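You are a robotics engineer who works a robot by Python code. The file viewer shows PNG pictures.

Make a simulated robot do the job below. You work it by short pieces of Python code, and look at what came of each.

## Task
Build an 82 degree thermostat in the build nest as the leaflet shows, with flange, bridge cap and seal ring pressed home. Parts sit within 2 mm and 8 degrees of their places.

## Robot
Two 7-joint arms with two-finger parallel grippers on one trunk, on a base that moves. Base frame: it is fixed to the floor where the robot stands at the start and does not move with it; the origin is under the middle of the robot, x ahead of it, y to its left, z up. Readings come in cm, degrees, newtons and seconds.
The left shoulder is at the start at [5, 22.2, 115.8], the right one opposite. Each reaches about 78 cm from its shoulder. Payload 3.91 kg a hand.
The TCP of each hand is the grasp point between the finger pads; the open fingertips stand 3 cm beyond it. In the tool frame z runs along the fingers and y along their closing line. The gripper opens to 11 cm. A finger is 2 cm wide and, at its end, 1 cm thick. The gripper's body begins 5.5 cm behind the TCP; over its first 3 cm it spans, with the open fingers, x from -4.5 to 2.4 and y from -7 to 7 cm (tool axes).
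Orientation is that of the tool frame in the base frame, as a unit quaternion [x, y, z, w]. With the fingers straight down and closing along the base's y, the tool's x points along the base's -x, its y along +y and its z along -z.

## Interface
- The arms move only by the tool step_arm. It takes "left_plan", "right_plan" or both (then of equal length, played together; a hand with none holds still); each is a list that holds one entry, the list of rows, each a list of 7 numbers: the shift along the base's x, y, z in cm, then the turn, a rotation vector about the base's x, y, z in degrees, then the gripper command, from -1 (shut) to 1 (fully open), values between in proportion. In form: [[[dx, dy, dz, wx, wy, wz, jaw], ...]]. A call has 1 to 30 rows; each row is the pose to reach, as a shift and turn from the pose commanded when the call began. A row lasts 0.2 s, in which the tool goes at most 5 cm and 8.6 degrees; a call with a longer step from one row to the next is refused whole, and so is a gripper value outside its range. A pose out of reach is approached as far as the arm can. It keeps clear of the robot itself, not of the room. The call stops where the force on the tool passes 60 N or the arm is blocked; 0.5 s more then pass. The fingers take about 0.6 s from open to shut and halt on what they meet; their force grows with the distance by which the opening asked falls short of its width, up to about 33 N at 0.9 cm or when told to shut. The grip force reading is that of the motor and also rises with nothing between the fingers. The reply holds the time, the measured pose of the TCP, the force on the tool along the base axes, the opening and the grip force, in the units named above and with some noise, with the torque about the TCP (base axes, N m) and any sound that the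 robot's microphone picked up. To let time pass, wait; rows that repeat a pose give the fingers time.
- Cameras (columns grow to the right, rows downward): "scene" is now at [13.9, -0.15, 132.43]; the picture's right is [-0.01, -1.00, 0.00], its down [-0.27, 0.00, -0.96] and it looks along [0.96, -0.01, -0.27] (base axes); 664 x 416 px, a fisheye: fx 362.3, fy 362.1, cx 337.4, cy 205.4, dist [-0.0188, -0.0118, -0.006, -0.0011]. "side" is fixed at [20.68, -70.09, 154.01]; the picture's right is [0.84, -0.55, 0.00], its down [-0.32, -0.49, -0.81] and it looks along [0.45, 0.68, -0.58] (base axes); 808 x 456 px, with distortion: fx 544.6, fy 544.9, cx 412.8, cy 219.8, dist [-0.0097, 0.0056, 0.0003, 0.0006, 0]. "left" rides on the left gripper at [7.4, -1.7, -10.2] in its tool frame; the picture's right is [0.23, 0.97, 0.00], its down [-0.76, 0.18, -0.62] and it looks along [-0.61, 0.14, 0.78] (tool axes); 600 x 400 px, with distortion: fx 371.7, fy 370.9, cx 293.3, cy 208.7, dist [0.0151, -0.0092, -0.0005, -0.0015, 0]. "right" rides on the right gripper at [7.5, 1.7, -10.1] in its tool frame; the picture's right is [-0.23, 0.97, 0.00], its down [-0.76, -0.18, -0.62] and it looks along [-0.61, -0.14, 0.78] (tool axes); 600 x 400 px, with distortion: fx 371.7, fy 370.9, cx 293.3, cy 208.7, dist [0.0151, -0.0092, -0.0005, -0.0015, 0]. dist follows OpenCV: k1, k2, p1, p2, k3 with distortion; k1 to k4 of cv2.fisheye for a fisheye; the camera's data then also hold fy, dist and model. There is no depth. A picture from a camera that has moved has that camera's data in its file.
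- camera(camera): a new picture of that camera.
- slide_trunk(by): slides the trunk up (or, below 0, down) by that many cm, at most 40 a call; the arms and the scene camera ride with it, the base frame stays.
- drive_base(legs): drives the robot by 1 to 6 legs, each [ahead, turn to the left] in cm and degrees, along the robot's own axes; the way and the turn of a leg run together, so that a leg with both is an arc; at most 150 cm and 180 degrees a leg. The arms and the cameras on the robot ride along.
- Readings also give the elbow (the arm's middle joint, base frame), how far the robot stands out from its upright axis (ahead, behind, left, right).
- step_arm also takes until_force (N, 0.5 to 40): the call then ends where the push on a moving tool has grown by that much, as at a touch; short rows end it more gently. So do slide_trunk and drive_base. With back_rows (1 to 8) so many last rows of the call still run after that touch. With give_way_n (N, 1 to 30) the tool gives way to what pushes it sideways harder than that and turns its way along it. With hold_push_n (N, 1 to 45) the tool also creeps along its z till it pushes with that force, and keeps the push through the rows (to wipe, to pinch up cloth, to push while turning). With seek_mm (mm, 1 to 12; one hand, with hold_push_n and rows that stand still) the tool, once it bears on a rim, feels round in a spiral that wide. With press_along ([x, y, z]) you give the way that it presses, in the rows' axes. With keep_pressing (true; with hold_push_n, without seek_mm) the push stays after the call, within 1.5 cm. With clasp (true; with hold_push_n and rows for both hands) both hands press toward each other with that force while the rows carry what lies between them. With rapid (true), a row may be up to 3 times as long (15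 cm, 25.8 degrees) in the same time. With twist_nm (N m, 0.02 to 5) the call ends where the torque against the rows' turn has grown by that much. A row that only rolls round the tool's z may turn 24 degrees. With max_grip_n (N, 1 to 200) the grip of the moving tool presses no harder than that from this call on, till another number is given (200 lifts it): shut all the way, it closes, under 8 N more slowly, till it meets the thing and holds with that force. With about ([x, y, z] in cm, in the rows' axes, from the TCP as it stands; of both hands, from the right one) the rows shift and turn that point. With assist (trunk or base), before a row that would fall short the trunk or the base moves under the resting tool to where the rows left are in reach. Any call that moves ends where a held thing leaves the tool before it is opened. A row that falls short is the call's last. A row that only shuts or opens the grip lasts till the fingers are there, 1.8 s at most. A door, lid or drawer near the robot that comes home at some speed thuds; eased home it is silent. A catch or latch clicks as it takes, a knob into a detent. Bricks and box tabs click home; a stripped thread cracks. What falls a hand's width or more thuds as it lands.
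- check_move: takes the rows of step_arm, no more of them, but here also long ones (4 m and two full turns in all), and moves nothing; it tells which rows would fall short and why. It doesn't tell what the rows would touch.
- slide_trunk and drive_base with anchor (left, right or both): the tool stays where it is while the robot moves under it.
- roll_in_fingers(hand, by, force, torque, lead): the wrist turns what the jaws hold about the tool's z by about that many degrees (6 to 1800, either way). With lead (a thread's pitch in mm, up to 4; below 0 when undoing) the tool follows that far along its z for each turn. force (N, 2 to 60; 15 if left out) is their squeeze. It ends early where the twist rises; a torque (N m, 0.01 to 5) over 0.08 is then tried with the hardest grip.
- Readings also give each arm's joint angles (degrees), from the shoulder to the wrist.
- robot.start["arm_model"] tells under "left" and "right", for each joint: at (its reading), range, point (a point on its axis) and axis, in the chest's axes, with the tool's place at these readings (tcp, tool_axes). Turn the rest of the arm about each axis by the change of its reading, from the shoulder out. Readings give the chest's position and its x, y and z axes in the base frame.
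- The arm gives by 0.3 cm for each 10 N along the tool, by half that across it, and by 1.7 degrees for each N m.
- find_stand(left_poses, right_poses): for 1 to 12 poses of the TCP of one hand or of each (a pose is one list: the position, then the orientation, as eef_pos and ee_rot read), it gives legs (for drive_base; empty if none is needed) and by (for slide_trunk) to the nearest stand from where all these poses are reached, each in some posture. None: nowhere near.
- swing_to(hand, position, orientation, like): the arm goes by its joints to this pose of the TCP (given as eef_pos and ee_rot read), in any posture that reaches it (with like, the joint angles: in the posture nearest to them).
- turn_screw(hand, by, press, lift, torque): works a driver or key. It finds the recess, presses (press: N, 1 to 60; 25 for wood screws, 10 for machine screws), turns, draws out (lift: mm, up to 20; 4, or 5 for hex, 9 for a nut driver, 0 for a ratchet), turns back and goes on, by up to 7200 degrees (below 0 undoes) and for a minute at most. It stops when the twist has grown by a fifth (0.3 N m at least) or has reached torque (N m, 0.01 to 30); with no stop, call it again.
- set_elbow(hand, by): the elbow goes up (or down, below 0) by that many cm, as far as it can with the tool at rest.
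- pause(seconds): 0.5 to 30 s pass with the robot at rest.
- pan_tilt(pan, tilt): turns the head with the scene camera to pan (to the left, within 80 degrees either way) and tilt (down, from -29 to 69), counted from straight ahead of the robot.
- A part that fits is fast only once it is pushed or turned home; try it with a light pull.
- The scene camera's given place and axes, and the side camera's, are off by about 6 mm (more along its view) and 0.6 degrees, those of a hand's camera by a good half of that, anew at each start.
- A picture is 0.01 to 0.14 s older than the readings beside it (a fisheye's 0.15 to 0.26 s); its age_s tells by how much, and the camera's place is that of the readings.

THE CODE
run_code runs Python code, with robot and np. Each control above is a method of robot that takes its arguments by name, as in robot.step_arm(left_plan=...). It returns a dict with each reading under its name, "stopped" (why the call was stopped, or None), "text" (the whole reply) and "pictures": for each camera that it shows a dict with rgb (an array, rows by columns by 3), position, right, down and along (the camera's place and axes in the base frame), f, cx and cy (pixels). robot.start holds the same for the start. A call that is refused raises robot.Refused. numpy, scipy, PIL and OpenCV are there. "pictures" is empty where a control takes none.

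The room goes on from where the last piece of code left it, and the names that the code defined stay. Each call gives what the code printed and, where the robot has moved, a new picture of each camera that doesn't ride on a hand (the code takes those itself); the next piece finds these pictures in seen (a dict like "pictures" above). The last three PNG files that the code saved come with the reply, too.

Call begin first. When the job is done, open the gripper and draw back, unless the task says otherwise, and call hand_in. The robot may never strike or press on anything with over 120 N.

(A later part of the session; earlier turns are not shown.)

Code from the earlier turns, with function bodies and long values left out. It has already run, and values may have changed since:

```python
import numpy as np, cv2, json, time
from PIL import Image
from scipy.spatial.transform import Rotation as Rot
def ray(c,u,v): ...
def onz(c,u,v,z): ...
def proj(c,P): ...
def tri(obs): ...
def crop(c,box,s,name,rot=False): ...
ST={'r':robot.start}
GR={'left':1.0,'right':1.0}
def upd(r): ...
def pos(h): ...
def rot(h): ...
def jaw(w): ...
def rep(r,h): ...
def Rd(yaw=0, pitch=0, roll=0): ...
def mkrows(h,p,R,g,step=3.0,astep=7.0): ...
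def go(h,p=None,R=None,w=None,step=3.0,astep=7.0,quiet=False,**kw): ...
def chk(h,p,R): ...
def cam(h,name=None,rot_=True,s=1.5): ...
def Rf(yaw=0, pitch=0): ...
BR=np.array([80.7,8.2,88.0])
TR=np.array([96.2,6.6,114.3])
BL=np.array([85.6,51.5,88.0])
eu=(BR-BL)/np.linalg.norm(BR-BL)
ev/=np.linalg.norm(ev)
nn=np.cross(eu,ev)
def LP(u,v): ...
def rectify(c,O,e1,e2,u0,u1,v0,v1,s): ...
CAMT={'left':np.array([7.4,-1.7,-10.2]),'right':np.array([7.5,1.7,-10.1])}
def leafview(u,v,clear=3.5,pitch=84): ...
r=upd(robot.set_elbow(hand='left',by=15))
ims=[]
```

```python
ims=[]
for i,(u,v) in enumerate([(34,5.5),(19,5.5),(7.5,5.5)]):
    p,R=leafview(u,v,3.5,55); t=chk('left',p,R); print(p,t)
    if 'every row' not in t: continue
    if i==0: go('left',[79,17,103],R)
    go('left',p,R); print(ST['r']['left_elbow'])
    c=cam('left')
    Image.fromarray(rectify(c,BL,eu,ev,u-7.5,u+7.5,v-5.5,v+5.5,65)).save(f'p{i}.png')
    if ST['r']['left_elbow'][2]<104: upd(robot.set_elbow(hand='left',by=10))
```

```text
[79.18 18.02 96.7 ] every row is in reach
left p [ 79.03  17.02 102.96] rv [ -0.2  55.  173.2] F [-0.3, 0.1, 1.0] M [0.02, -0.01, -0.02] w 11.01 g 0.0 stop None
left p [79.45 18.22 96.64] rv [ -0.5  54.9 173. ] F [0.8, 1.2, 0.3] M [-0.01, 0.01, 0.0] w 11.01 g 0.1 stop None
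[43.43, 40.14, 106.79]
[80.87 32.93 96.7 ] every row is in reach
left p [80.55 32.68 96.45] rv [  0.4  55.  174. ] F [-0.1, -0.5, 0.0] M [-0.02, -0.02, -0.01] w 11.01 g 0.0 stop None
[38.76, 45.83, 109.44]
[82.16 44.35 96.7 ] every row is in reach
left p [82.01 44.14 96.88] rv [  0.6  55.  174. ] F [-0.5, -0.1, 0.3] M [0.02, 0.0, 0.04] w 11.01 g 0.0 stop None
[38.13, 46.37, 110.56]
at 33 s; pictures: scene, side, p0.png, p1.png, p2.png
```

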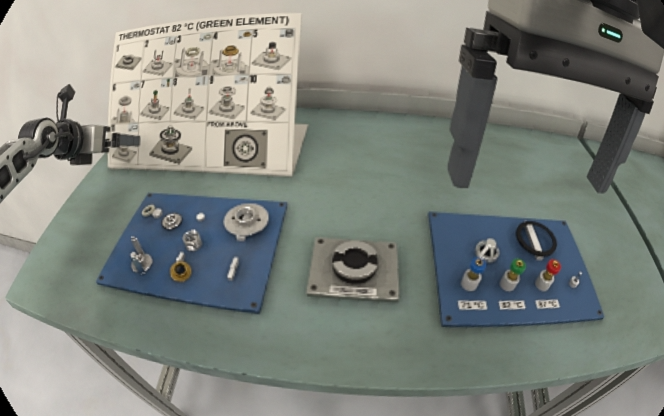

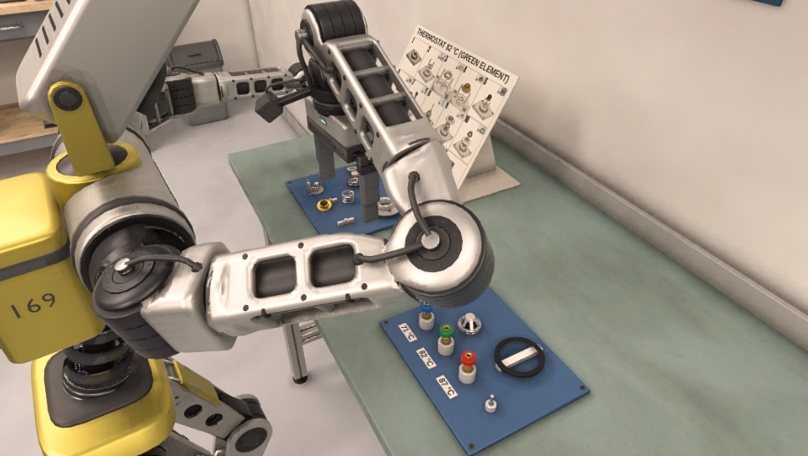

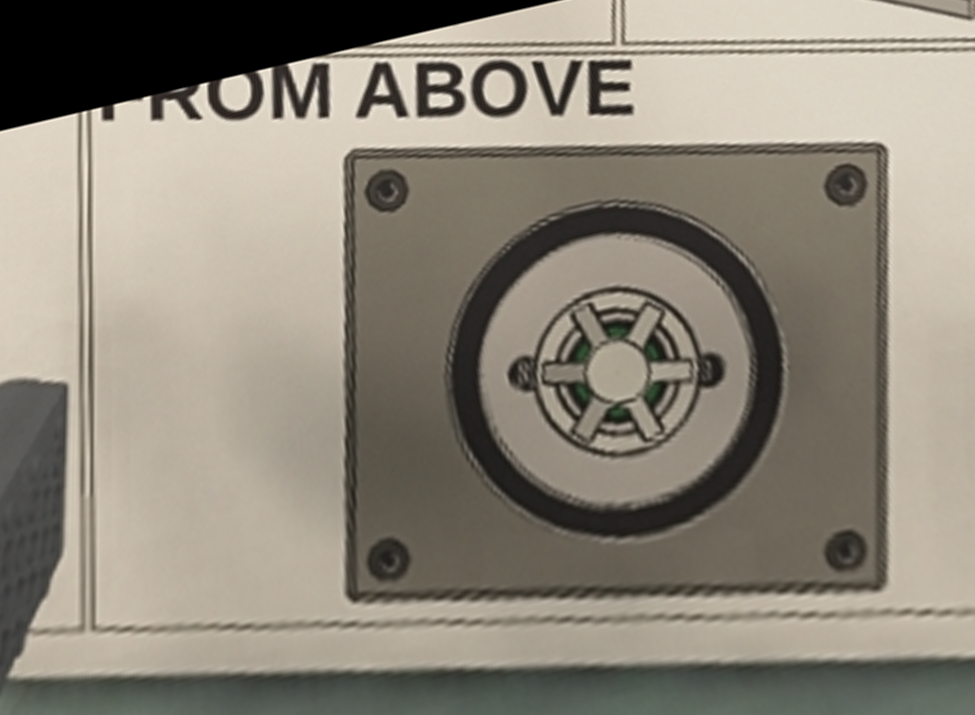

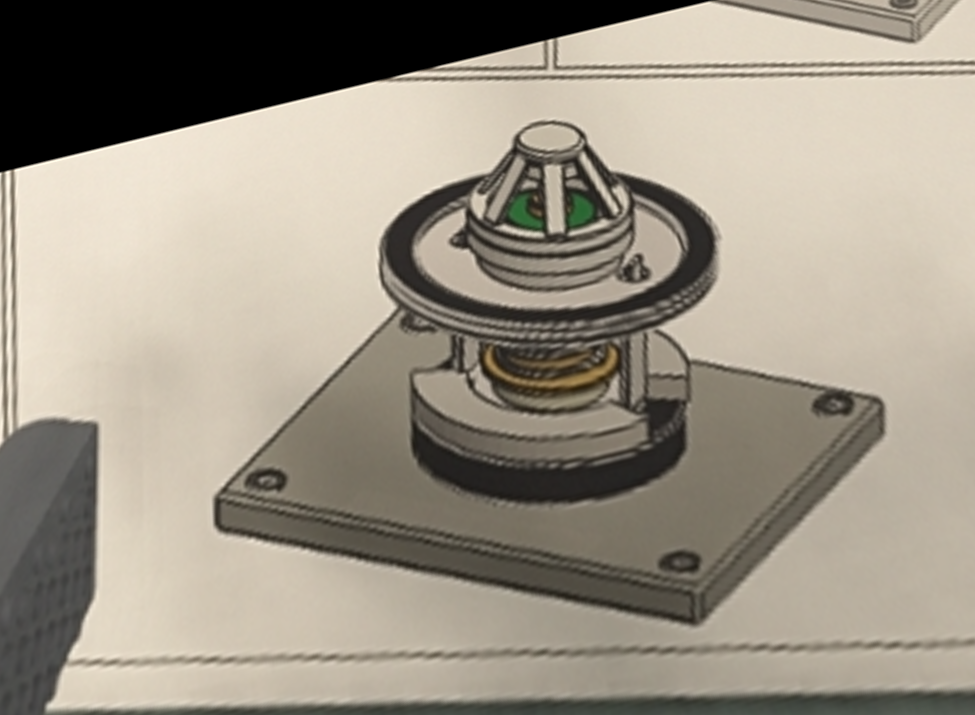

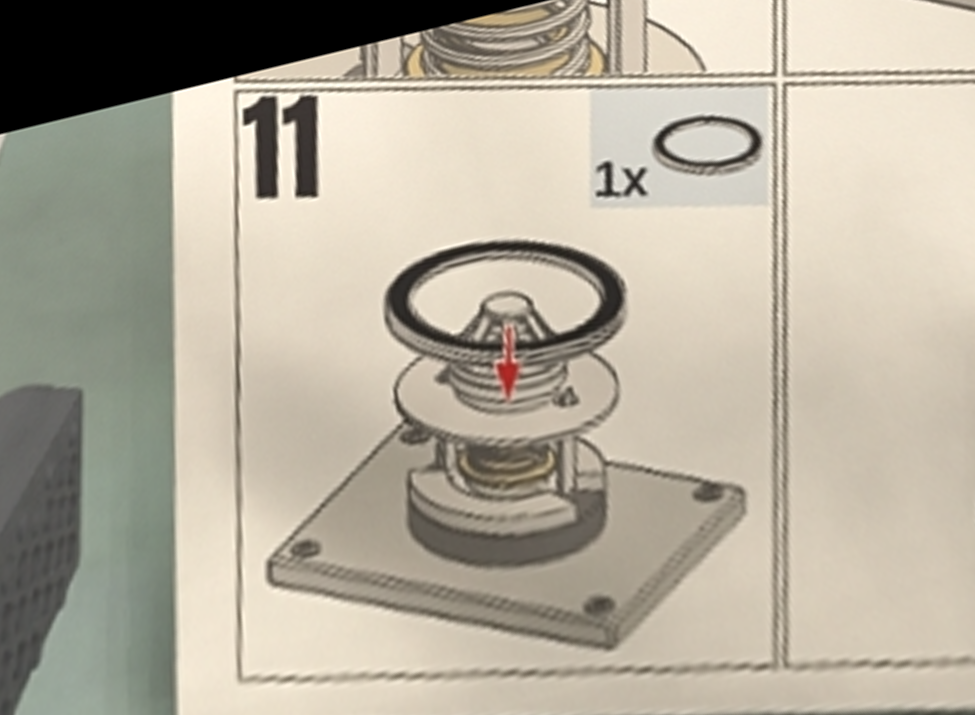

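```python
go('left',[74,38,104],Rf(-6.5,40))
go('left',[66,27,103],Rf(-6.5,0))
print(ST['r']['left_joint angles'],ST['r']['left_elbow'])
def shot(h):
    r=robot.camera(camera=h); c=r['pictures'][h]
    return c
c=cam('left','p0.png',False,2)
print(robot.camera(camera='left').keys())
go('left',[68,20,100],Rf(-6.5,0))
c2=cam('left','p1.png',False,2)
```

```text
left p [ 74.12  38.14 104.03] rv [ -0.2  39.9 173.5] F [0.4, 0.1, -0.1] M [0.01, -0.03, -0.02] w 11.01 g 0.0 stop None
left p [ 65.95  27.18 103.04] rv [  0.    0.  173.5] F [0.6, 0.1, -1.0] M [-0.01, -0.03, -0.03] w 11.01 g 0.0 stop None
[89.1, 48.1, -77.4, 86.6, -91.5, 101.9, 31.8] [42.83, 43.07, 116.05]
dict_keys(['stopped', 'text', 'taken', 'pictures'])
left p [67.95 19.75 99.91] rv [  0.1   0.1 173.5] F [0.0, 0.3, -0.2] M [-0.04, -0.01, -0.02] w 11.01 g 0.0 stop None
at 38 s; pictures: scene, side, p0.png, p1.png
```

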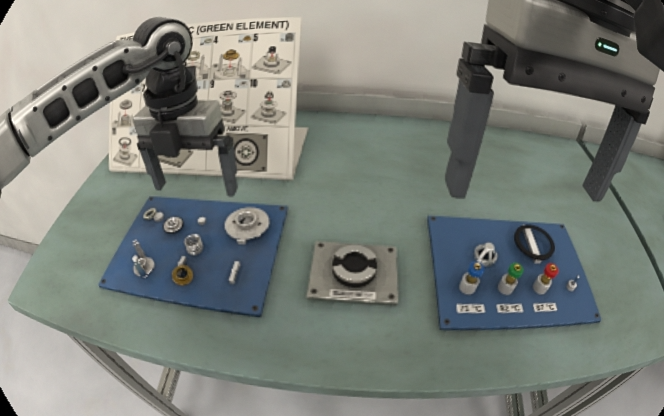

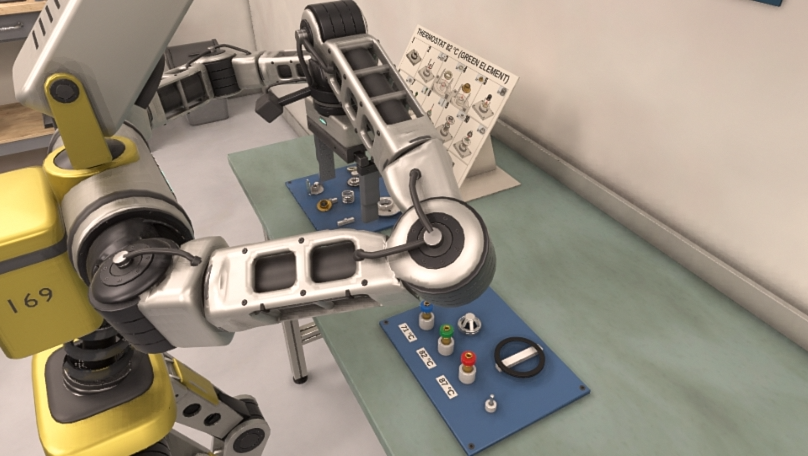

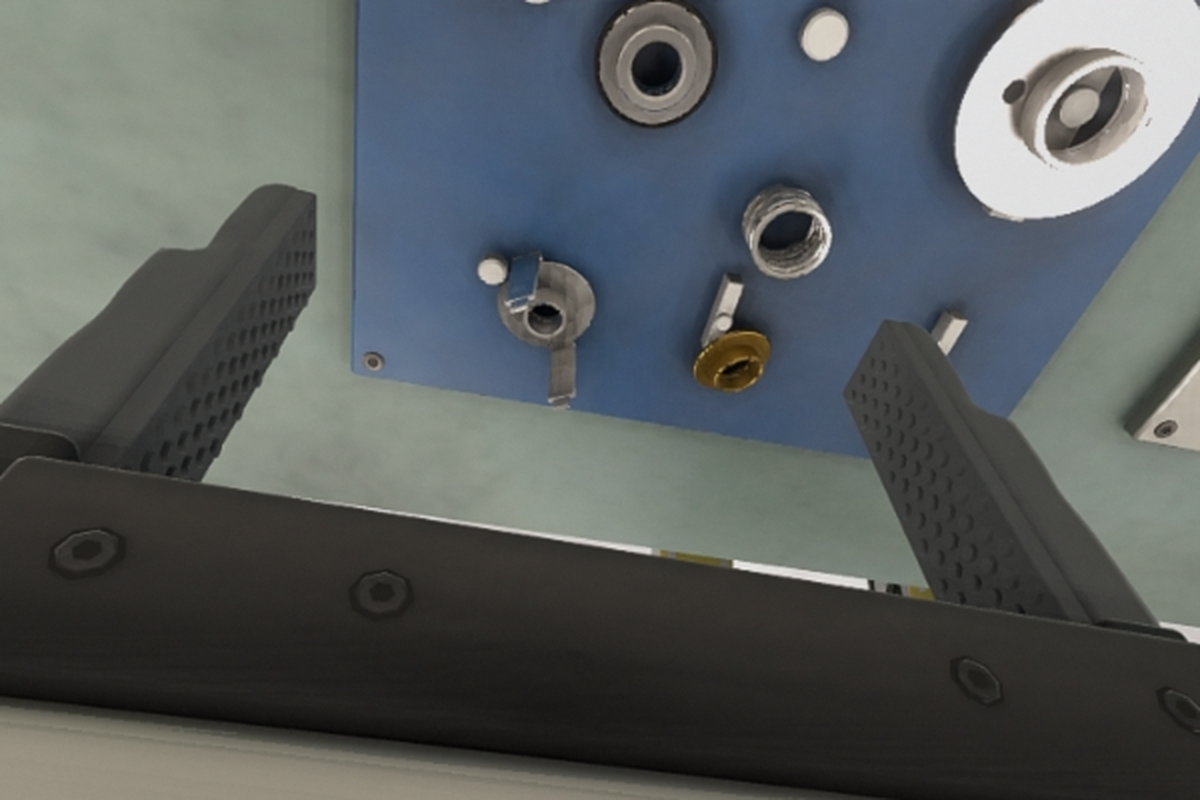

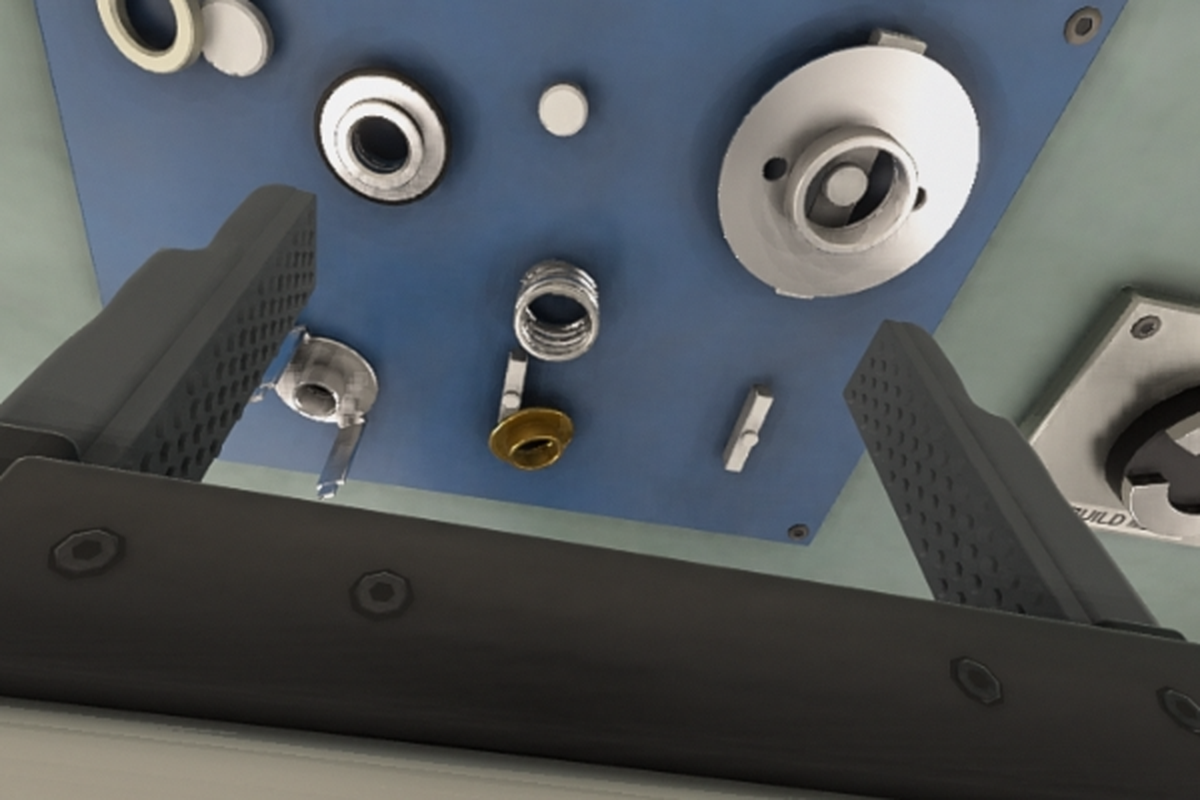

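```python
def shot(h):
    c=robot.camera(camera=h)['pictures'][h]
    c['tp']=pos(h); c['tR']=rot(h); c['h']=h
    return c
go('right',[55,-32,112],Rd(-60))
print(ST['r']['right_joint angles'])
NEST=np.array([60.7,-2.2,88.5])
def viewpose(h,P,R,L,px=(300,120)):
    s=1 if h=='left' else -1
    al=np.array([-0.61,0.14*s,0.78]);dn=np.array([-0.76,0.18*s,-0.62]);rt=np.array([0.23*s,0.97,0])
    dt=al+(px[1]-208.7)/371*dn+(px[0]-293.3)/371*rt; dt/=np.linalg.norm(dt)
    return np.array(P)-R.apply(dt)*L-R.apply(CAMT[h])
CL=[]
go('left',[62,8,104],Rd(174))
for yaw,pit,L in [(174,0,27),(174,0,22),(220,0,26),(130,0,26),(85,0,23),(40,0,26)]:
    R=Rd(yaw,pit); p=viewpose('left',NEST,R,L); t=chk('left',p,R); print(p,t)
    if 'every' not in t: continue
    go('left',p,R); robot.pause(seconds=0.5); CL.append(shot('left'))
    print(ST['r']['left_joint angles'])
Image.fromarray(np.vstack([np.hstack([c['rgb'] for c in CL[i:i+2]]) for i in range(0,len(CL)-1,2)])).save('p0.png')
```

```text
right p [ 54.95 -31.83 111.97] rv [ -0.   -0.2 -60.3] F [-0.7, 0.5, -0.4] M [-0.04, -0.06, -0.03] w 11.0 g 0.0 stop None
[113.1, 66.9, -89.9, 106.9, -74.7, 107.7, -77.5]
left p [ 61.86   8.08 104.19] rv [ -0.3  -0.  173.8] F [0.4, 0.0, 0.2] M [0.01, -0.03, 0.01] w 11.01 g 0.1 stop None
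[ 64.57  -1.29 102.7 ] every row is in reach
left p [ 64.68  -1.62 102.68] rv [  0.1  -0.2 173.9] F [-0.7, -0.4, 0.4] M [-0.01, 0.01, -0.03] w 11.01 g 0.0 stop None
[90.5, 6.4, -81.5, 71.8, -91.8, 98.4, 59.3]
[62.46 -1.63 98.19] every row is in reach
left p [62.44 -1.45 98.14] rv [  0.2   0.4 174.4] F [-1.0, 0.4, 0.7] M [0.02, -0.02, 0.02] w 11.01 g 0.1 stop None
[85.9, 9.4, -84.2, 80.2, -95.0, 94.1, 64.8]
[ 62.49   0.86 101.8 ] every row is in reach
left p [ 62.49   0.99 101.82] rv [  -0.1   -0.1 -139.9] F [0.3, 0.0, 0.7] M [0.0, 0.02, -0.01] w 11.01 g 0.1 stop None
[88.6, 12.9, -80.9, 82.6, -92.3, 98.6, 109.6]
[ 63.76  -3.99 101.8 ] every row is in reach
left p [ 63.75  -4.17 101.67] rv [ -0.1  -0.4 129.4] F [-0.1, 0.0, -0.3] M [0.04, 0.0, -0.02] w 11.01 g 0.0 stop None
[90.3, 2.4, -82.9, 69.9, -92.1, 97.1, 17.1]
[61.38 -4.37 99.09] every row is in reach
left p [61.29 -4.27 99.02] rv [ 0.   0.  85.4] F [0.1, -0.3, -0.7] M [0.0, -0.01, -0.04] w 11.01 g 0.1 stop None
[87.9, 4.7, -85.0, 77.8, -93.1, 94.3, -21.8]
[ 58.91  -5.26 101.8 ] every row is in reach
left p [ 59.01  -5.39 101.82] rv [ 0.2  0.2 39.5] F [-0.5, 0.0, -0.2] M [-0.01, -0.01, 0.0] w 11.01 g 0.0 stop None
[90.7, 3.7, -83.5, 81.4, -90.1, 96.7, -62.6]
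at 55 s; pictures: scene, side, p0.png
```

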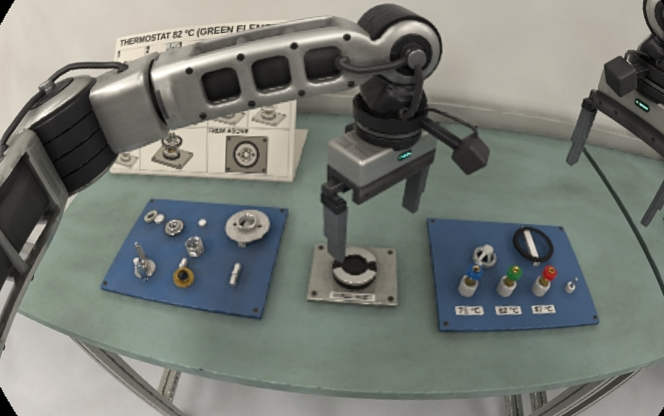

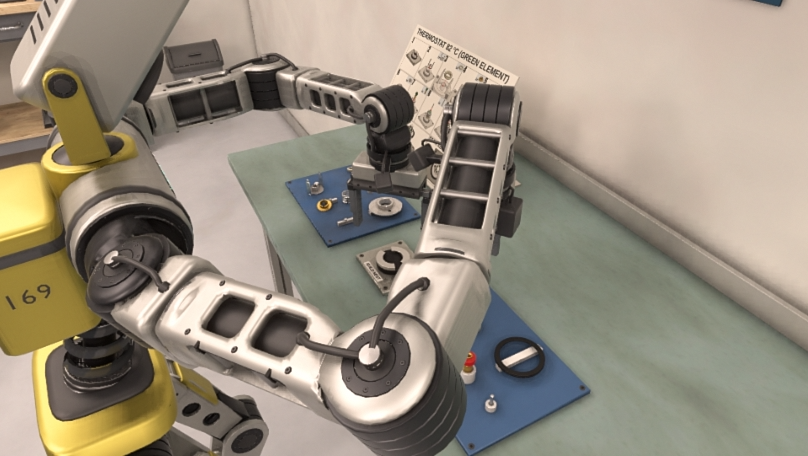

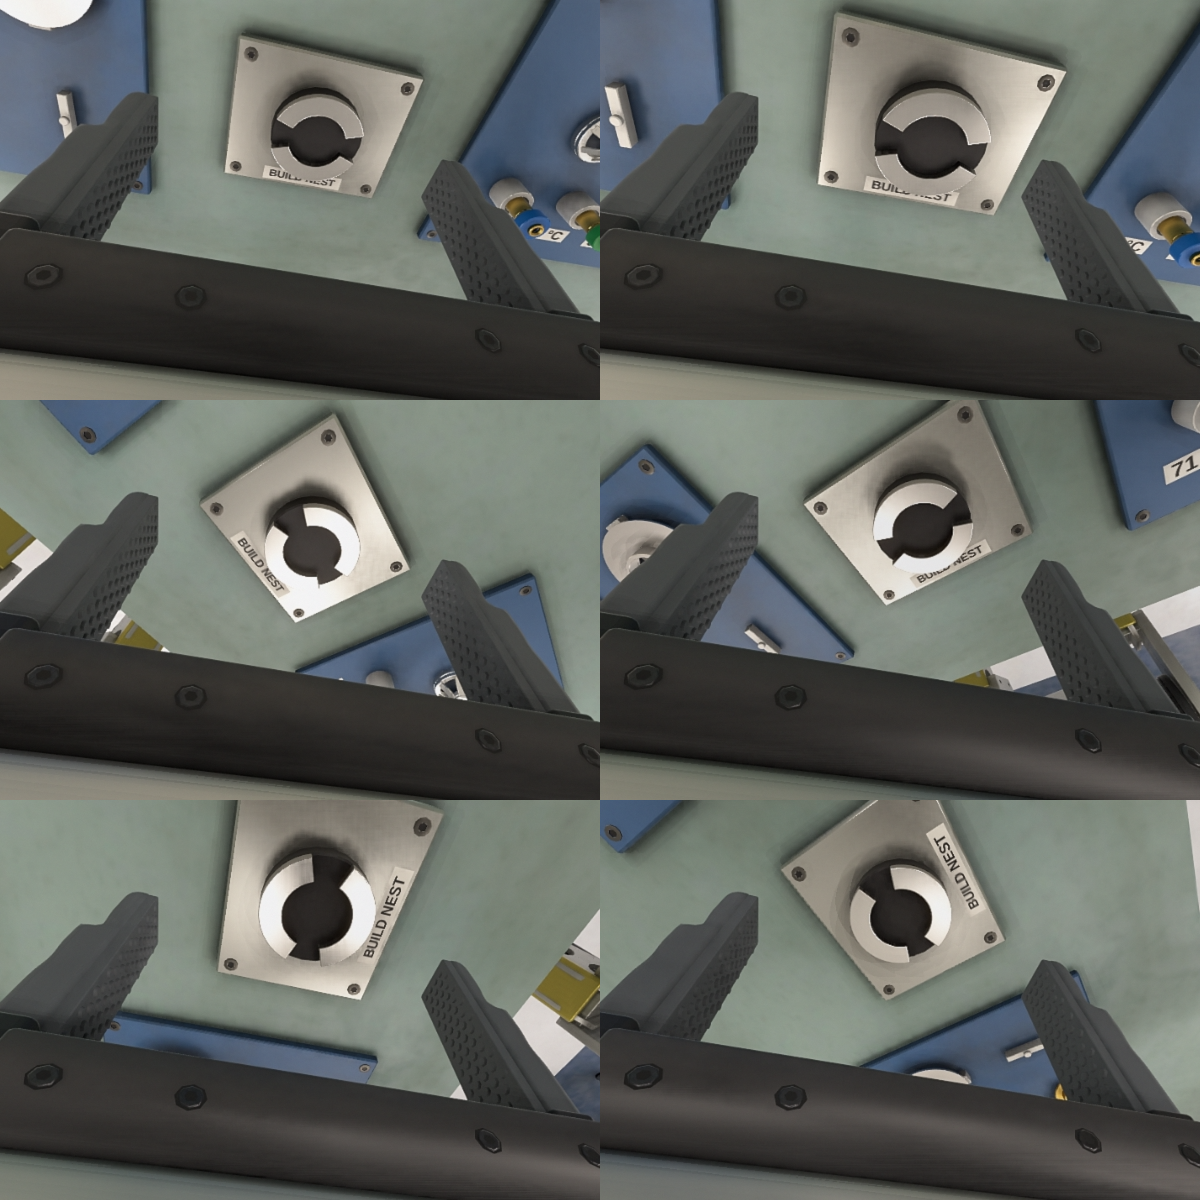

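```python
for yaw,pit,rol,L in [(90,-25,0,26),(90,20,0,25),(130,0,25,26),(174,-35,0,26),(174,0,-25,26)]:
    R=Rd(yaw,pit,rol); p=viewpose('left',NEST,R,L); t=chk('left',p,R); print(p,t)
    if 'every' not in t: continue
    go('left',p,R); robot.pause(seconds=0.5); CL.append(shot('left'))
    print(ST['r']['left_joint angles'],ST['r']['left_elbow'])
go('left',[62,12,104],Rd(150))
# screws: order BLfar(left far), far right, near right, near left
SC=np.array([tri([(CL[0],251,54),(CL[1],250,37),(CL[2],329,37),(CL[3],221,108)])[0],
 tri([(CL[0],407,89),(CL[1],446,83),(CL[2],396,166),(CL[3],365,15)])[0],
 tri([(CL[0],366,189),(CL[1],387,205),(CL[2],299,213),(CL[3],417,130)])[0],
 tri([(CL[0],236,166),(CL[1],231,176),(CL[2],217,109),(CL[3],289,195)])[0]])
print(SC)
EX=np.array([0,-1.,0]);EY=np.array([1.,0,0])
def top(c,P,half,s=60):
    return rectify(c,np.array(P,float),EX,EY,-half,half,-half,half,s)
def findscrew(c,P,rad=0.45):
    P=np.array(P,float)
    uv=proj(c,P)[0]
    if not(12<uv[0]<588 and 12<uv[1]<388): return None,None
    for half in(0.95,0.62,0.58):
        s=50
        im=top(c,P,half,s); g=im.astype(float).mean(2)
        n=g.shape[0]; yy,xx=np.mgrid[:g.shape[0],:g.shape[1]]
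        rr=np.hypot(xx-half*s,yy-half*s)/s
        bg=np.median(g[(rr>half-0.1)&(rr<half)]); fg=np.percentile(g[rr<0.5],30)
        w=np.clip((bg*0.9-g)/(bg*0.9-(0.6*fg+0.4*bg)),0,1)*(rr<half)
        du=(w*xx).sum()/w.sum()/s-half; dv=half-(w*yy).sum()/w.sum()/s
        P=P+EX*du+EY*dv
    return proj(c,P)[0],cv2.resize(top(c,P,0.8,50),(80,80))
OB=[];tiles=[]
for i,c in enumerate(CL):
    row=[]
    for j in range(4):
        uv,im=findscrew(c,SC[j])
        if uv is None: row.append(np.zeros((80,80,3),np.uint8)); continue
        im=im.copy(); cv2.circle(im,(40,40),1,(255,0,0),-1); row.append(im); OB.append((i,j,uv))
    tiles.append(np.vstack(row))
Image.fromarray(np.hstack(tiles)).save('p0.png')
```

```text
[ 61.9    0.4  101.97] every row is in reach
left p [ 61.97   0.56 102.14] rv [ 0.3 25.1 90.5] F [0.6, 0.1, 0.7] M [-0.01, 0.03, 0.02] w 11.01 g 0.1 stop None
[80.8, 25.8, -73.5, 93.5, -87.4, 79.9, -23.6] [48.47, 33.62, 113.2]
[61.79 -9.19 99.15] every row is in reach
left p [61.62 -9.33 99.07] rv [  0.  -20.   89.7] F [0.2, 0.1, 1.0] M [0.04, 0.01, -0.03] w 11.01 g 0.1 stop None
[91.9, -20.5, -93.8, 46.2, -93.8, 106.5, -24.5] [48.53, 9.86, 117.66]
[ 67.98  -0.45 100.05] every row is in reach
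left p [ 68.09  -0.32 100.14] rv [ 25.1  -0.2 130. ] F [0.1, 0.1, 0.7] M [0.02, 0.03, 0.01] w 11.01 g 0.1 stop None
[85.3, 2.8, -76.8, 43.5, -77.6, 99.5, -7.0] [50.99, 21.52, 114.88]
[ 55.96  -0.5  101.31] every row is in reach
left p [ 55.8   -0.45 101.29] rv [ -0.1  35.4 174.3] F [0.1, 0.6, 0.8] M [0.01, 0.01, 0.01] w 11.01 g 0.1 stop None
[89.3, 16.8, -89.0, 121.7, -125.3, 96.3, 96.9] [50.57, 28.89, 116.15]
[ 63.55  -7.06 101.06] every row is in reach
left p [ 63.69  -7.13 101.15] rv [-24.9  -0.8 173.9] F [-0.1, -0.4, -1.0] M [0.01, -0.02, -0.01] w 11.01 g 0.1 stop None
[94.0, -21.0, -96.0, 42.3, -95.6, 109.0, 54.9] [48.52, 9.83, 119.38]
left p [ 62.04  11.88 103.85] rv [  0.1   0.4 150.1] F [0.2, 0.2, -0.7] M [-0.02, 0.01, 0.02] w 11.01 g 0.1 stop None
[[64.86  1.08 88.78]
 [63.95 -9.21 88.91]
 [55.72 -8.48 88.96]
 [56.53  1.81 88.76]]
at 69 s; pictures: scene, side, p0.png
```

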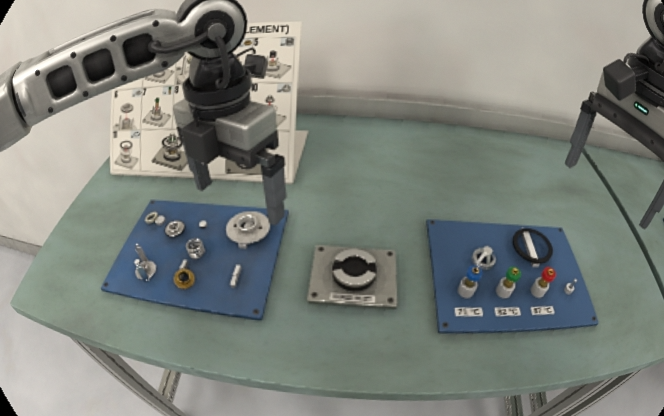

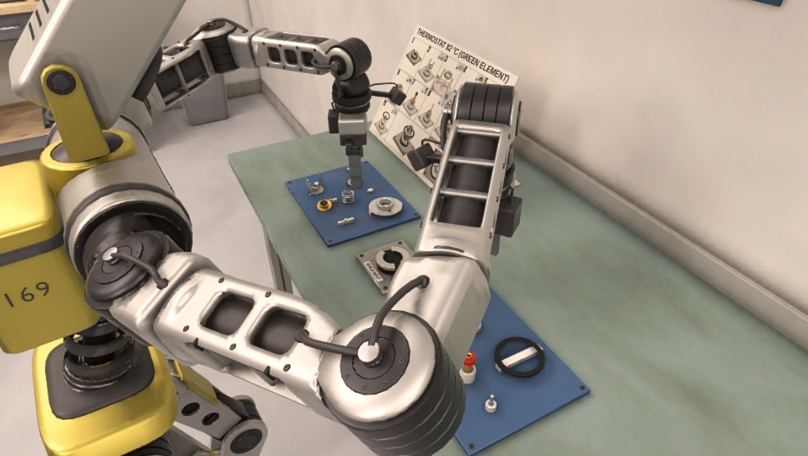

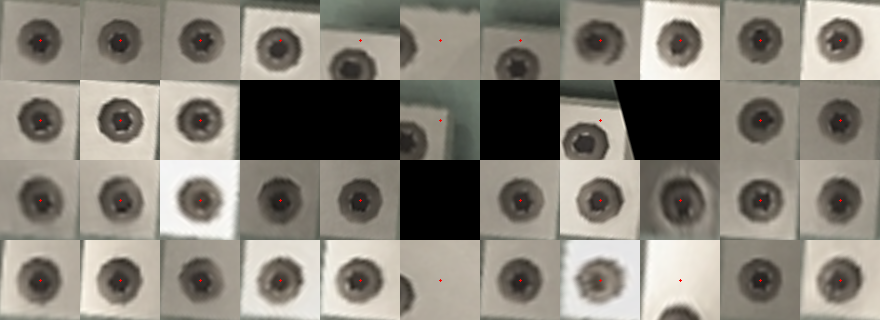

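```python
from scipy.optimize import least_squares
s=50; yy,xx=np.mgrid[-30:31,-30:31]; rr=np.hypot(xx,yy)/s
TPL=cv2.GaussianBlur((1.0-0.5*(rr<0.45)-0.3*(rr<0.2)).astype(np.float32),(0,0),2)
def findscrew(c,P,half=1.6):
    P=np.array(P,float); uv=proj(c,P)[0]
    if not(10<uv[0]<590 and 10<uv[1]<390): return None,0
    g=top(c,P,half,50).astype(np.float32).mean(2)
    m=cv2.matchTemplate(g,TPL,cv2.TM_CCOEFF_NORMED); _,mx,_,(x,y)=cv2.minMaxLoc(m)
    if not(0<x<m.shape[1]-1 and 0<y<m.shape[0]-1): return None,0
    dx=0.5*(m[y,x-1]-m[y,x+1])/(m[y,x-1]-2*m[y,x]+m[y,x+1]); dy=0.5*(m[y-1,x]-m[y+1,x])/(m[y-1,x]-2*m[y,x]+m[y+1,x])
    Q=P+EX*((x+dx+30)/50-half)+EY*(half-(y+dy+30)/50)
    return proj(c,Q)[0],mx
CAL={'left':np.zeros(6),'right':np.zeros(6)}
def fix(c,x=None):
    if 'raw' in c: c=c['raw']
    x=CAL[c['h']] if x is None else x
    M=np.stack([c['right'],c['down'],c['along']],1); M=Rot.from_matrix(M).as_matrix()
    M2=M@Rot.from_rotvec(x[3:6],degrees=True).as_matrix()
    d=dict(c); d['position']=c['position']+M@x[:3]; d['right'],d['down'],d['along']=M2.T; d['raw']=c
    return d
def calib(CL,h,SC0,fixSC=False):
    SC=SC0.copy()
    for it in range(2):
        OB=[]
        for i,c in enumerate(CL):
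            for j in range(4):
                uv,q=findscrew(fix(c),SC[j])
                if uv is not None and q>0.8: OB.append((i,j,uv))
        def res(x):
            P=SC0 if fixSC else x[6:].reshape(4,3)
            cs=[fix(c,x[:6]) for c in CL]
            return np.concatenate([proj(cs[i],P[j])[0]-uv for i,j,uv in OB]+[x[:3]*0.3])
        o=least_squares(res,np.r_[CAL[h],SC.ravel()],loss='soft_l1',diff_step=None,x_scale=1.0)
        CAL[h]=o.x[:6]; SC=SC0 if fixSC else o.x[6:].reshape(4,3)
    e=o.fun[:-3].reshape(-1,2)
    print(len(OB),'cal',np.round(CAL[h],3),'rms',np.sqrt((e**2).mean())); print(SC)
    for i in range(len(CL)):
        k=[n for n,ob in enumerate(OB) if ob[0]==i]; print(i,len(k),e[k].mean(0),e[k].std(0))
    return SC
SCL=calib(CL,'left',SC)
```

```text
41 cal [-0.58  0.58 -0.66  0.56  0.86 -1.56] rms 0.8806955696203268
[[64.82  1.6  89.16]
 [64.2  -8.92 89.16]
 [55.71 -8.45 89.06]
 [56.36  2.09 89.13]]
0 4 [0.49 0.39] [0.19 0.11]
1 4 [-0.25 -0.22] [0.32 0.26]
2 4 [ 1.4  -0.72] [0.19 0.04]
3 4 [-0.64 -0.29] [0.15 0.36]
4 3 [0.96 0.26] [0.05 0.43]
5 3 [-0.87 -2.08] [0.31 0.62]
6 3 [-0.41  0.46] [0.23 0.05]
7 4 [0.64 1.02] [0.46 0.36]
8 4 [-0.42 -0.99] [0.42 0.4 ]
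9 4 [0.33 0.14] [0.23 0.22]
10 4 [-1.14  1.17] [0.59 0.32]
at 69 s; pictures: none, as the robot has not moved
```

```python
def pnp(c,SC):
    # camera pose from screws -> shift of nest centre as seen with the calibrated camera
    cf=fix(c); out=[]
    for j in range(4):
        uv,q=findscrew(cf,SC[j])
        if uv is not None and q>0.8: out.append(onz(cf,*uv,SC[j][2])-SC[j])
    return (np.mean(out,0)[:2] if out else None),len(out)
R=Rd(174)
for p in [[63,4,101],[63,-2,101],[63,-8,101],[63,-2,101],[67,-2,101],[61,-2,101],[63,-2,101],[65,-2,108],[63,-2,101],[61,-2,97]]:
    go('left',p,R,quiet=True); upd(robot.pause(seconds=0.5))
    a=shot('left'); b=shot('left'); CL.append(a)
    print(p,pos('left'),a['position'],b['position'],np.round(a['along'],4).tolist(),np.round(b['along'],4).tolist(),pnp(a,SCL),pnp(b,SCL))
SCL=calib(CL,'left',SCL)
```

```text
[63, 4, 101] [ 62.97   4.04 100.83] [ 70.51   4.99 111.03] [ 70.51   4.99 111.03] [-0.6198, -0.0779, -0.7808] [-0.6198, -0.0779, -0.7808] (array([ 0.17, -0.15]), 3) (array([ 0.17, -0.15]), 3)
[63, -2, 101] [ 62.95  -1.92 101.08] [ 70.48  -0.86 111.25] [ 70.48  -0.86 111.25] [-0.621, -0.0786, -0.7799] [-0.621, -0.0786, -0.7799] (array([-0.08,  0.11]), 4) (array([-0.08,  0.11]), 4)
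[63, -8, 101] [ 62.99  -7.89 101.09] [ 70.37  -7.05 111.19] [ 70.37  -7.05 111.19] [-0.6145, -0.0736, -0.7854] [-0.6145, -0.0736, -0.7854] (array([-0.17,  0.24]), 3) (array([-0.17,  0.24]), 3)
[63, -2, 101] [ 62.82  -2.09 100.97] [ 70.37  -1.09 111.15] [ 70.37  -1.09 111.15] [-0.6215, -0.0792, -0.7794] [-0.6215, -0.0792, -0.7794] (array([-0.04,  0.09]), 4) (array([-0.04,  0.09]), 4)
[67, -2, 101] [ 67.15  -2.06 101.06] [ 74.69  -1.11 111.22] [ 74.69  -1.11 111.22] [-0.6219, -0.0716, -0.7798] [-0.6219, -0.0716, -0.7798] (array([-0.09,  0.03]), 4) (array([-0.09,  0.03]), 4)
[61, -2, 101] [ 61.06  -1.91 101.13] [ 68.6   -1.09 111.27] [ 68.6   -1.09 111.27] [-0.6141, -0.0732, -0.7859] [-0.6141, -0.0732, -0.7859] (array([0.22, 0.12]), 3) (array([0.22, 0.12]), 3)
[63, -2, 101] [ 63.07  -2.11 100.93] [ 70.6   -1.15 111.1 ] [ 70.6   -1.15 111.1 ] [-0.6213, -0.0764, -0.7798] [-0.6213, -0.0764, -0.7798] (array([-0.04,  0.08]), 4) (array([-0.04,  0.08]), 4)
[65, -2, 108] [ 65.06  -1.84 108.03] [ 72.46  -0.88 118.1 ] [ 72.46  -0.88 118.1 ] [-0.6189, -0.0827, -0.7811] [-0.6189, -0.0827, -0.7811] (array([0.08, 0.1 ]), 4) (array([0.08, 0.1 ]), 4)
[63, -2, 101] [ 62.94  -1.97 100.8 ] [ 70.35  -1.11 111.15] [ 70.35  -1.11 111.15] [-0.6197, -0.0751, -0.7812] [-0.6197, -0.0751, -0.7812] (array([-0.05,  0.02]), 4) (array([-0.05,  0.02]), 4)
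[61, -2, 97] [60.95 -1.97 97.14] [ 68.42  -1.02 107.34] [ 68.42  -1.02 107.34] [-0.6186, -0.0775, -0.7818] [-0.6186, -0.0775, -0.7818] (array([-0.03,  0.03]), 3) (array([-0.03,  0.03]), 3)
76 cal [-0.43  0.21  0.11  0.19  0.32 -0.24] rms 0.8652083387900523
[[64.75  1.37 89.1 ]
 [63.91 -8.81 89.13]
 [55.71 -8.13 89.08]
 [56.57  2.05 89.11]]
0 4 [0.13 0.46] [0.13 0.31]
1 4 [-0.55  0.26] [0.19 0.13]
2 4 [ 0.91 -0.79] [0.18 0.24]
3 4 [-0.73 -0.29] [0.08 0.42]
4 3 [0.94 0.3 ] [0.28 0.35]
5 3 [-1.2  -2.65] [0.48 0.39]
6 3 [-0.36  0.24] [0.17 0.02]
7 4 [0.63 1.16] [0.3  0.33]
8 3 [-0.68 -0.85] [0.09 0.13]
9 4 [0.15 0.29] [0.07 0.16]
10 4 [-1.37  1.39] [0.46 0.33]
11 3 [-0.36  0.16] [0.22 0.17]
12 4 [ 1.01 -1.04] [0.25 0.1 ]
13 3 [-0.17 -0.19] [0.27 0.19]
14 4 [ 0.56 -0.51] [0.25 0.06]
15 4 [0.97 0.55] [0.25 0.09]
16 3 [-0.25  2.48] [0.31 0.48]
17 4 [ 0.39 -0.3 ] [0.07 0.09]
18 4 [0.17 0.24] [0.14 0.04]
19 4 [-0.5  -0.73] [0.14 0.11]
20 3 [-0.28 -0.14] [0.13 0.09]
at 84 s; pictures: scene, side
```

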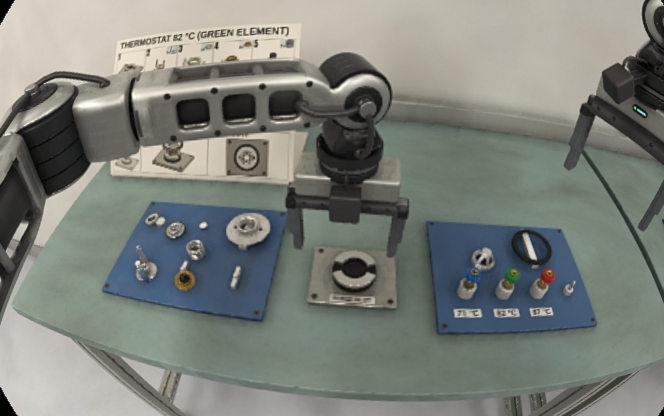

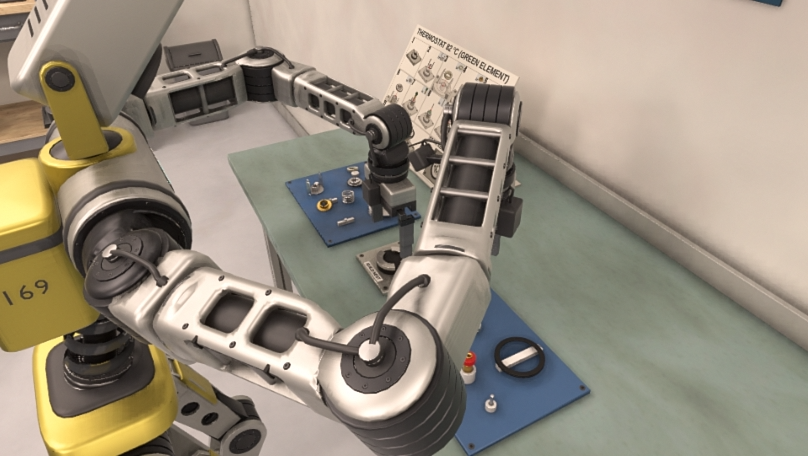

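```python
for i in range(8):
    r=upd(robot.pause(seconds=0.5)); a=shot('left')
    print(pos('left'),r['left_ee_rot'],a['position'],np.round(a['along'],4).tolist(),pnp(a,SCL)[0],findscrew(fix(a),SCL[3])[0],r['chest position'])
```

```text
[60.95 -1.98 97.15] [0.999, -0.054, -0.001, 0.001] [ 68.42  -1.03 107.36] [-0.6185, -0.0774, -0.782] [-0.01 -0.01] [219.56 163.05] [16.17, -0.02, 117.76]
[60.95 -1.98 97.15] [0.999, -0.054, -0.001, 0.001] [ 68.41  -1.04 107.36] [-0.6185, -0.0773, -0.7819] [-0.02 -0.02] [219.51 162.98] [16.17, -0.02, 117.76]
[60.95 -1.98 97.15] [0.999, -0.054, -0.001, 0.001] [ 68.41  -1.04 107.35] [-0.6186, -0.0773, -0.7819] [-0.01 -0.02] [219.52 162.98] [16.17, -0.02, 117.76]
[60.95 -1.98 97.15] [0.999, -0.054, -0.001, 0.001] [ 68.42  -1.03 107.35] [-0.6186, -0.0773, -0.7819] [-0.   -0.01] [219.55 163.02] [16.17, -0.02, 117.76]
[60.95 -1.98 97.15] [0.999, -0.054, -0.001, 0.001] [ 68.42  -1.03 107.35] [-0.6186, -0.0773, -0.7819] [-0.01 -0.01] [219.57 163.03] [16.17, -0.02, 117.76]
[60.95 -1.98 97.15] [0.999, -0.054, -0.001, 0.001] [ 68.42  -1.03 107.35] [-0.6186, -0.0774, -0.7819] [-0.01 -0.01] [219.57 163.03] [16.17, -0.02, 117.76]
[60.95 -1.98 97.15] [0.999, -0.054, -0.001, 0.001] [ 68.42  -1.03 107.35] [-0.6186, -0.0773, -0.7819] [-0.   -0.01] [219.56 163.01] [16.17, -0.02, 117.76]
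[60.95 -1.98 97.15] [0.999, -0.054, -0.001, 0.001] [ 68.42  -1.03 107.35] [-0.6186, -0.0773, -0.7819] [-0.   -0.01] [219.54 163.01] [16.17, -0.02, 117.76]
at 88 s; pictures: scene, side
```

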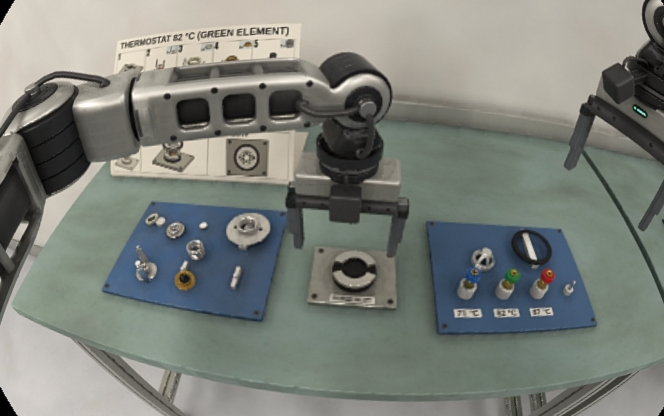

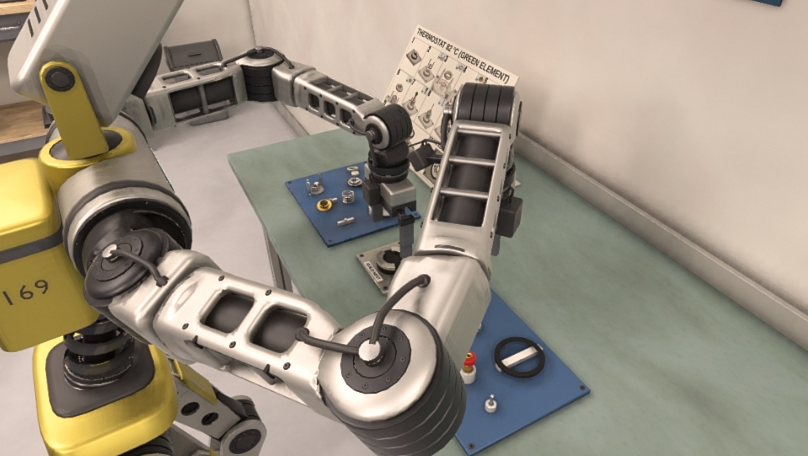

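```python
def step(h,d=(0,0,0),rv=(0,0,0),n=None,hold=0,w=None,**kw):
    if w is not None: GR[h]=jaw(w)
    d=np.array(d,float);rv=np.array(rv,float)
    if n is None: n=int(max(1,np.ceil(np.linalg.norm(d)/3),np.ceil(np.linalg.norm(rv)/7)))
    rows=[[*map(float,d*i/n),*map(float,rv*i/n),GR[h]] for i in range(1,n+1)]
    rows+= [rows[-1]]*hold
    return upd(robot.step_arm(**{h+'_plan':[rows]},**kw))
step('left',(2,0,2))
def pix():
    upd(robot.pause(seconds=0.5)); a=shot('left'); cf=fix(a)
    uv=[findscrew(cf,SCL[j])[0] for j in range(4)]
    print(pos('left'),ST['r']['left_ee_rot'],a['position'],[None if u is None else np.round(u,2).tolist() for u in uv],ST['r']['left_joint angles'],ST['r']['chest position'])
    return a
pix()
for d in [(3,0,0),(-3,0,0),(0,4,0),(0,-4,0),(0,0,5),(0,20,5),(0.1,0,0),(0,0.1,0)]:
    step('left',d)
    if np.linalg.norm(d)<0.5: pix()
    step('left',-np.array(d)); print(d); pix()
```

```text
[63.2  -1.95 99.25] [0.999, -0.054, -0.001, 0.001] [ 70.65  -1.1  109.38] [[239.25, 43.68], [423.55, 85.03], [372.75, 200.67], [224.08, 174.79]] [93.3, 7.7, -93.5, 76.7, -86.0, 87.7, 62.7] [16.17, -0.02, 117.76]
(3, 0, 0)
[62.94 -1.87 99.11] [0.999, -0.051, 0.001, -0.003] [ 70.56  -1.06 109.29] [[239.67, 42.89], [424.4, 85.82], [372.57, 201.91], [223.52, 174.74]] [93.2, 7.6, -93.7, 77.0, -86.3, 87.7, 63.4] [16.17, -0.02, 117.76]
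(-3, 0, 0)
[63.08 -2.04 99.  ] [0.999, -0.051, 0.001, -0.001] [ 70.46  -1.1  109.32] [[239.55, 42.01], [425.12, 85.14], [372.91, 201.7], [223.38, 174.49]] [93.1, 7.7, -93.6, 77.2, -86.5, 87.7, 63.6] [16.17, -0.02, 117.76]
(0, 4, 0)
[62.85 -2.24 99.13] [0.999, -0.051, 0.001, -0.002] [ 70.41  -1.35 109.39] [[235.95, 40.92], [422.44, 84.32], [370.7, 201.32], [220.45, 173.97]] [93.0, 7.4, -93.5, 77.0, -86.6, 87.7, 63.7] [16.17, -0.02, 117.76]
(0, -4, 0)
[62.93 -2.16 99.24] [0.999, -0.051, 0.0, -0.002] [ 70.16  -1.21 109.35] [[237.79, 39.28], [424.03, 82.7], [371.89, 199.98], [222.07, 172.65]] [93.0, 7.6, -93.4, 77.3, -86.6, 87.9, 63.8] [16.17, -0.02, 117.76]
(0, 0, 5)
[62.82 -2.16 99.21] [0.999, -0.051, 0.0, -0.002] [ 70.15  -1.26 109.31] [[236.88, 39.13], [423.49, 82.63], [371.46, 200.1], [221.31, 172.71]] [94.2, 7.5, -94.8, 77.3, -85.2, 86.9, 63.8] [16.15, -0.0, 117.5]
(0, 20, 5)
[62.78 -2.19 99.11] [0.999, -0.05, 0.001, -0.002] [ 70.27  -1.25 109.17] [[235.76, 39.26], [423.52, 83.06], [371.24, 200.88], [220.19, 173.39]] [93.0, 7.5, -94.1, 77.3, -86.5, 87.1, 63.9] [16.11, 0.01, 117.94]
[62.98 -2.2  99.16] [0.999, -0.05, 0.001, -0.002] [ 70.34  -1.1  109.33] [[236.03, 40.85], [422.29, 84.17], [370.65, 200.97], [220.58, 173.76]] [93.1, 7.4, -94.1, 77.0, -86.4, 87.2, 63.7] [16.11, 0.01, 117.94]
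(0.1, 0, 0)
[62.82 -2.25 99.05] [0.999, -0.051, 0.001, -0.002] [ 70.34  -1.35 109.37] [[235.99, 38.67], [422.96, 82.28], [371.01, 199.89], [220.6, 172.51]] [93.1, 7.5, -94.1, 77.3, -86.4, 87.2, 63.9] [16.11, 0.01, 117.94]
[62.8  -2.04 98.95] [0.999, -0.05, 0.001, -0.002] [ 70.35  -1.12 109.39] [[238.18, 39.05], [424.87, 82.61], [372.52, 200.1], [222.35, 172.75]] [93.1, 7.6, -94.1, 77.5, -86.4, 87.2, 63.9] [16.11, 0.01, 117.94]
(0, 0.1, 0)
[62.95 -2.24 99.17] [0.999, -0.051, 0.001, -0.002] [ 70.43  -1.24 109.2 ] [[236.0, 40.78], [422.41, 84.1], [370.65, 201.04], [220.6, 173.76]] [93.1, 7.4, -94.1, 77.0, -86.4, 87.2, 63.7] [16.11, 0.01, 117.94]
at 107 s; pictures: scene, side
```

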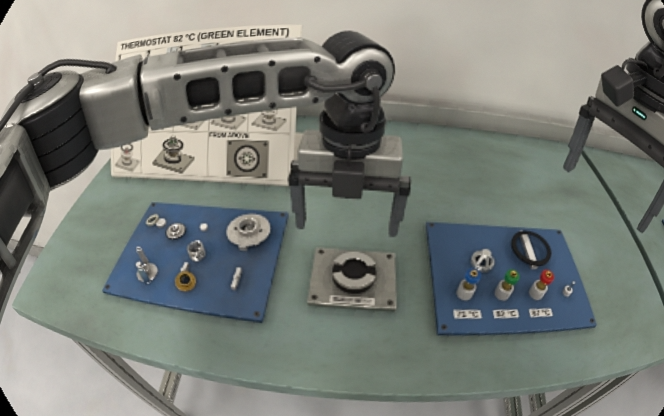

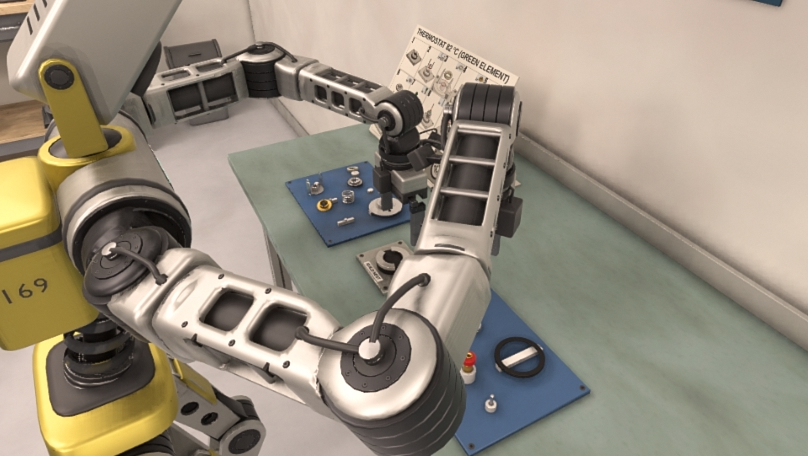

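```python
# nominal mount from the data
def mount(CL):
    Rs=[];ts=[]
    for c in CL:
        M=Rot.from_matrix(np.stack([c['right'],c['down'],c['along']],1))
        Rs.append((c['tR'].inv()*M).as_quat()); ts.append(c['tR'].inv().apply(c['position']-c['tp']))
    Rm=Rot.from_quat(Rs).mean()
    print('mount t',np.round(np.mean(ts,0),3),np.std(ts,0),'rot sd',(Rot.from_quat(Rs)*Rm.inv()).as_rotvec(degrees=True).std(0))
    return Rm,np.mean(ts,0)
MNT={'left':mount(CL)}
def tcam(c):
    # the calibrated camera in the tool frame
    h=c['h'];Rm,t=MNT[h];M=Rm.as_matrix();x=CAL[h]
    M2=M@Rot.from_rotvec(x[3:6],degrees=True).as_matrix()
    d=dict(c); d['position']=t+M@x[:3]; d['right'],d['down'],d['along']=M2.T
    return d
print(tcam(CL[0])['position'])
def draw(c,polys,box,s,cols=None):
    im=np.array(Image.fromarray(c['rgb']).crop(box).resize((int((box[2]-box[0])*s),int((box[3]-box[1])*s)),Image.BICUBIC))
    for k,P in enumerate(polys):
        p=(proj(c,P)+0.5-np.array(box[:2]))*s-0.5
        col=(cols[k] if cols else (255,0,0))
        if len(p)>10:
            for q in p: cv2.circle(im,tuple(np.round(q*16).astype(int).tolist()),14,col,-1,cv2.LINE_AA,4)
        else: cv2.polylines(im,[np.round(p*16).astype(np.int32)],False,col,1,cv2.LINE_AA,4)
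    return im
FS=[]
step('left',(0,0,4))
ims=[]
for w in (11,6,2.5,0):
    r=step('left',w=w,hold=4); a=shot('left'); a['w']=r['left_gripper_width']; FS.append(a); print(a['w'])
    W=a['w']/2
    polys=[[[x,s*W,z] for x,z in[(1,0),(1,3),(-1,3),(-1,0)]] for s in(-1,1)]
    ims.append(draw(tcam(a),polys,(100,60,500,260),2))
Image.fromarray(np.vstack([np.hstack(ims[:2]),np.hstack(ims[2:])])).save('p0.png')
```

```text
mount t [  7.36  -1.7  -10.19] [0.07 0.07 0.07] rot sd [0.09 0.11 0.13]
[  7.03  -2.07 -10.23]
11.01
6.04
2.54
0.01
at 113 s; pictures: scene, side, p0.png
```

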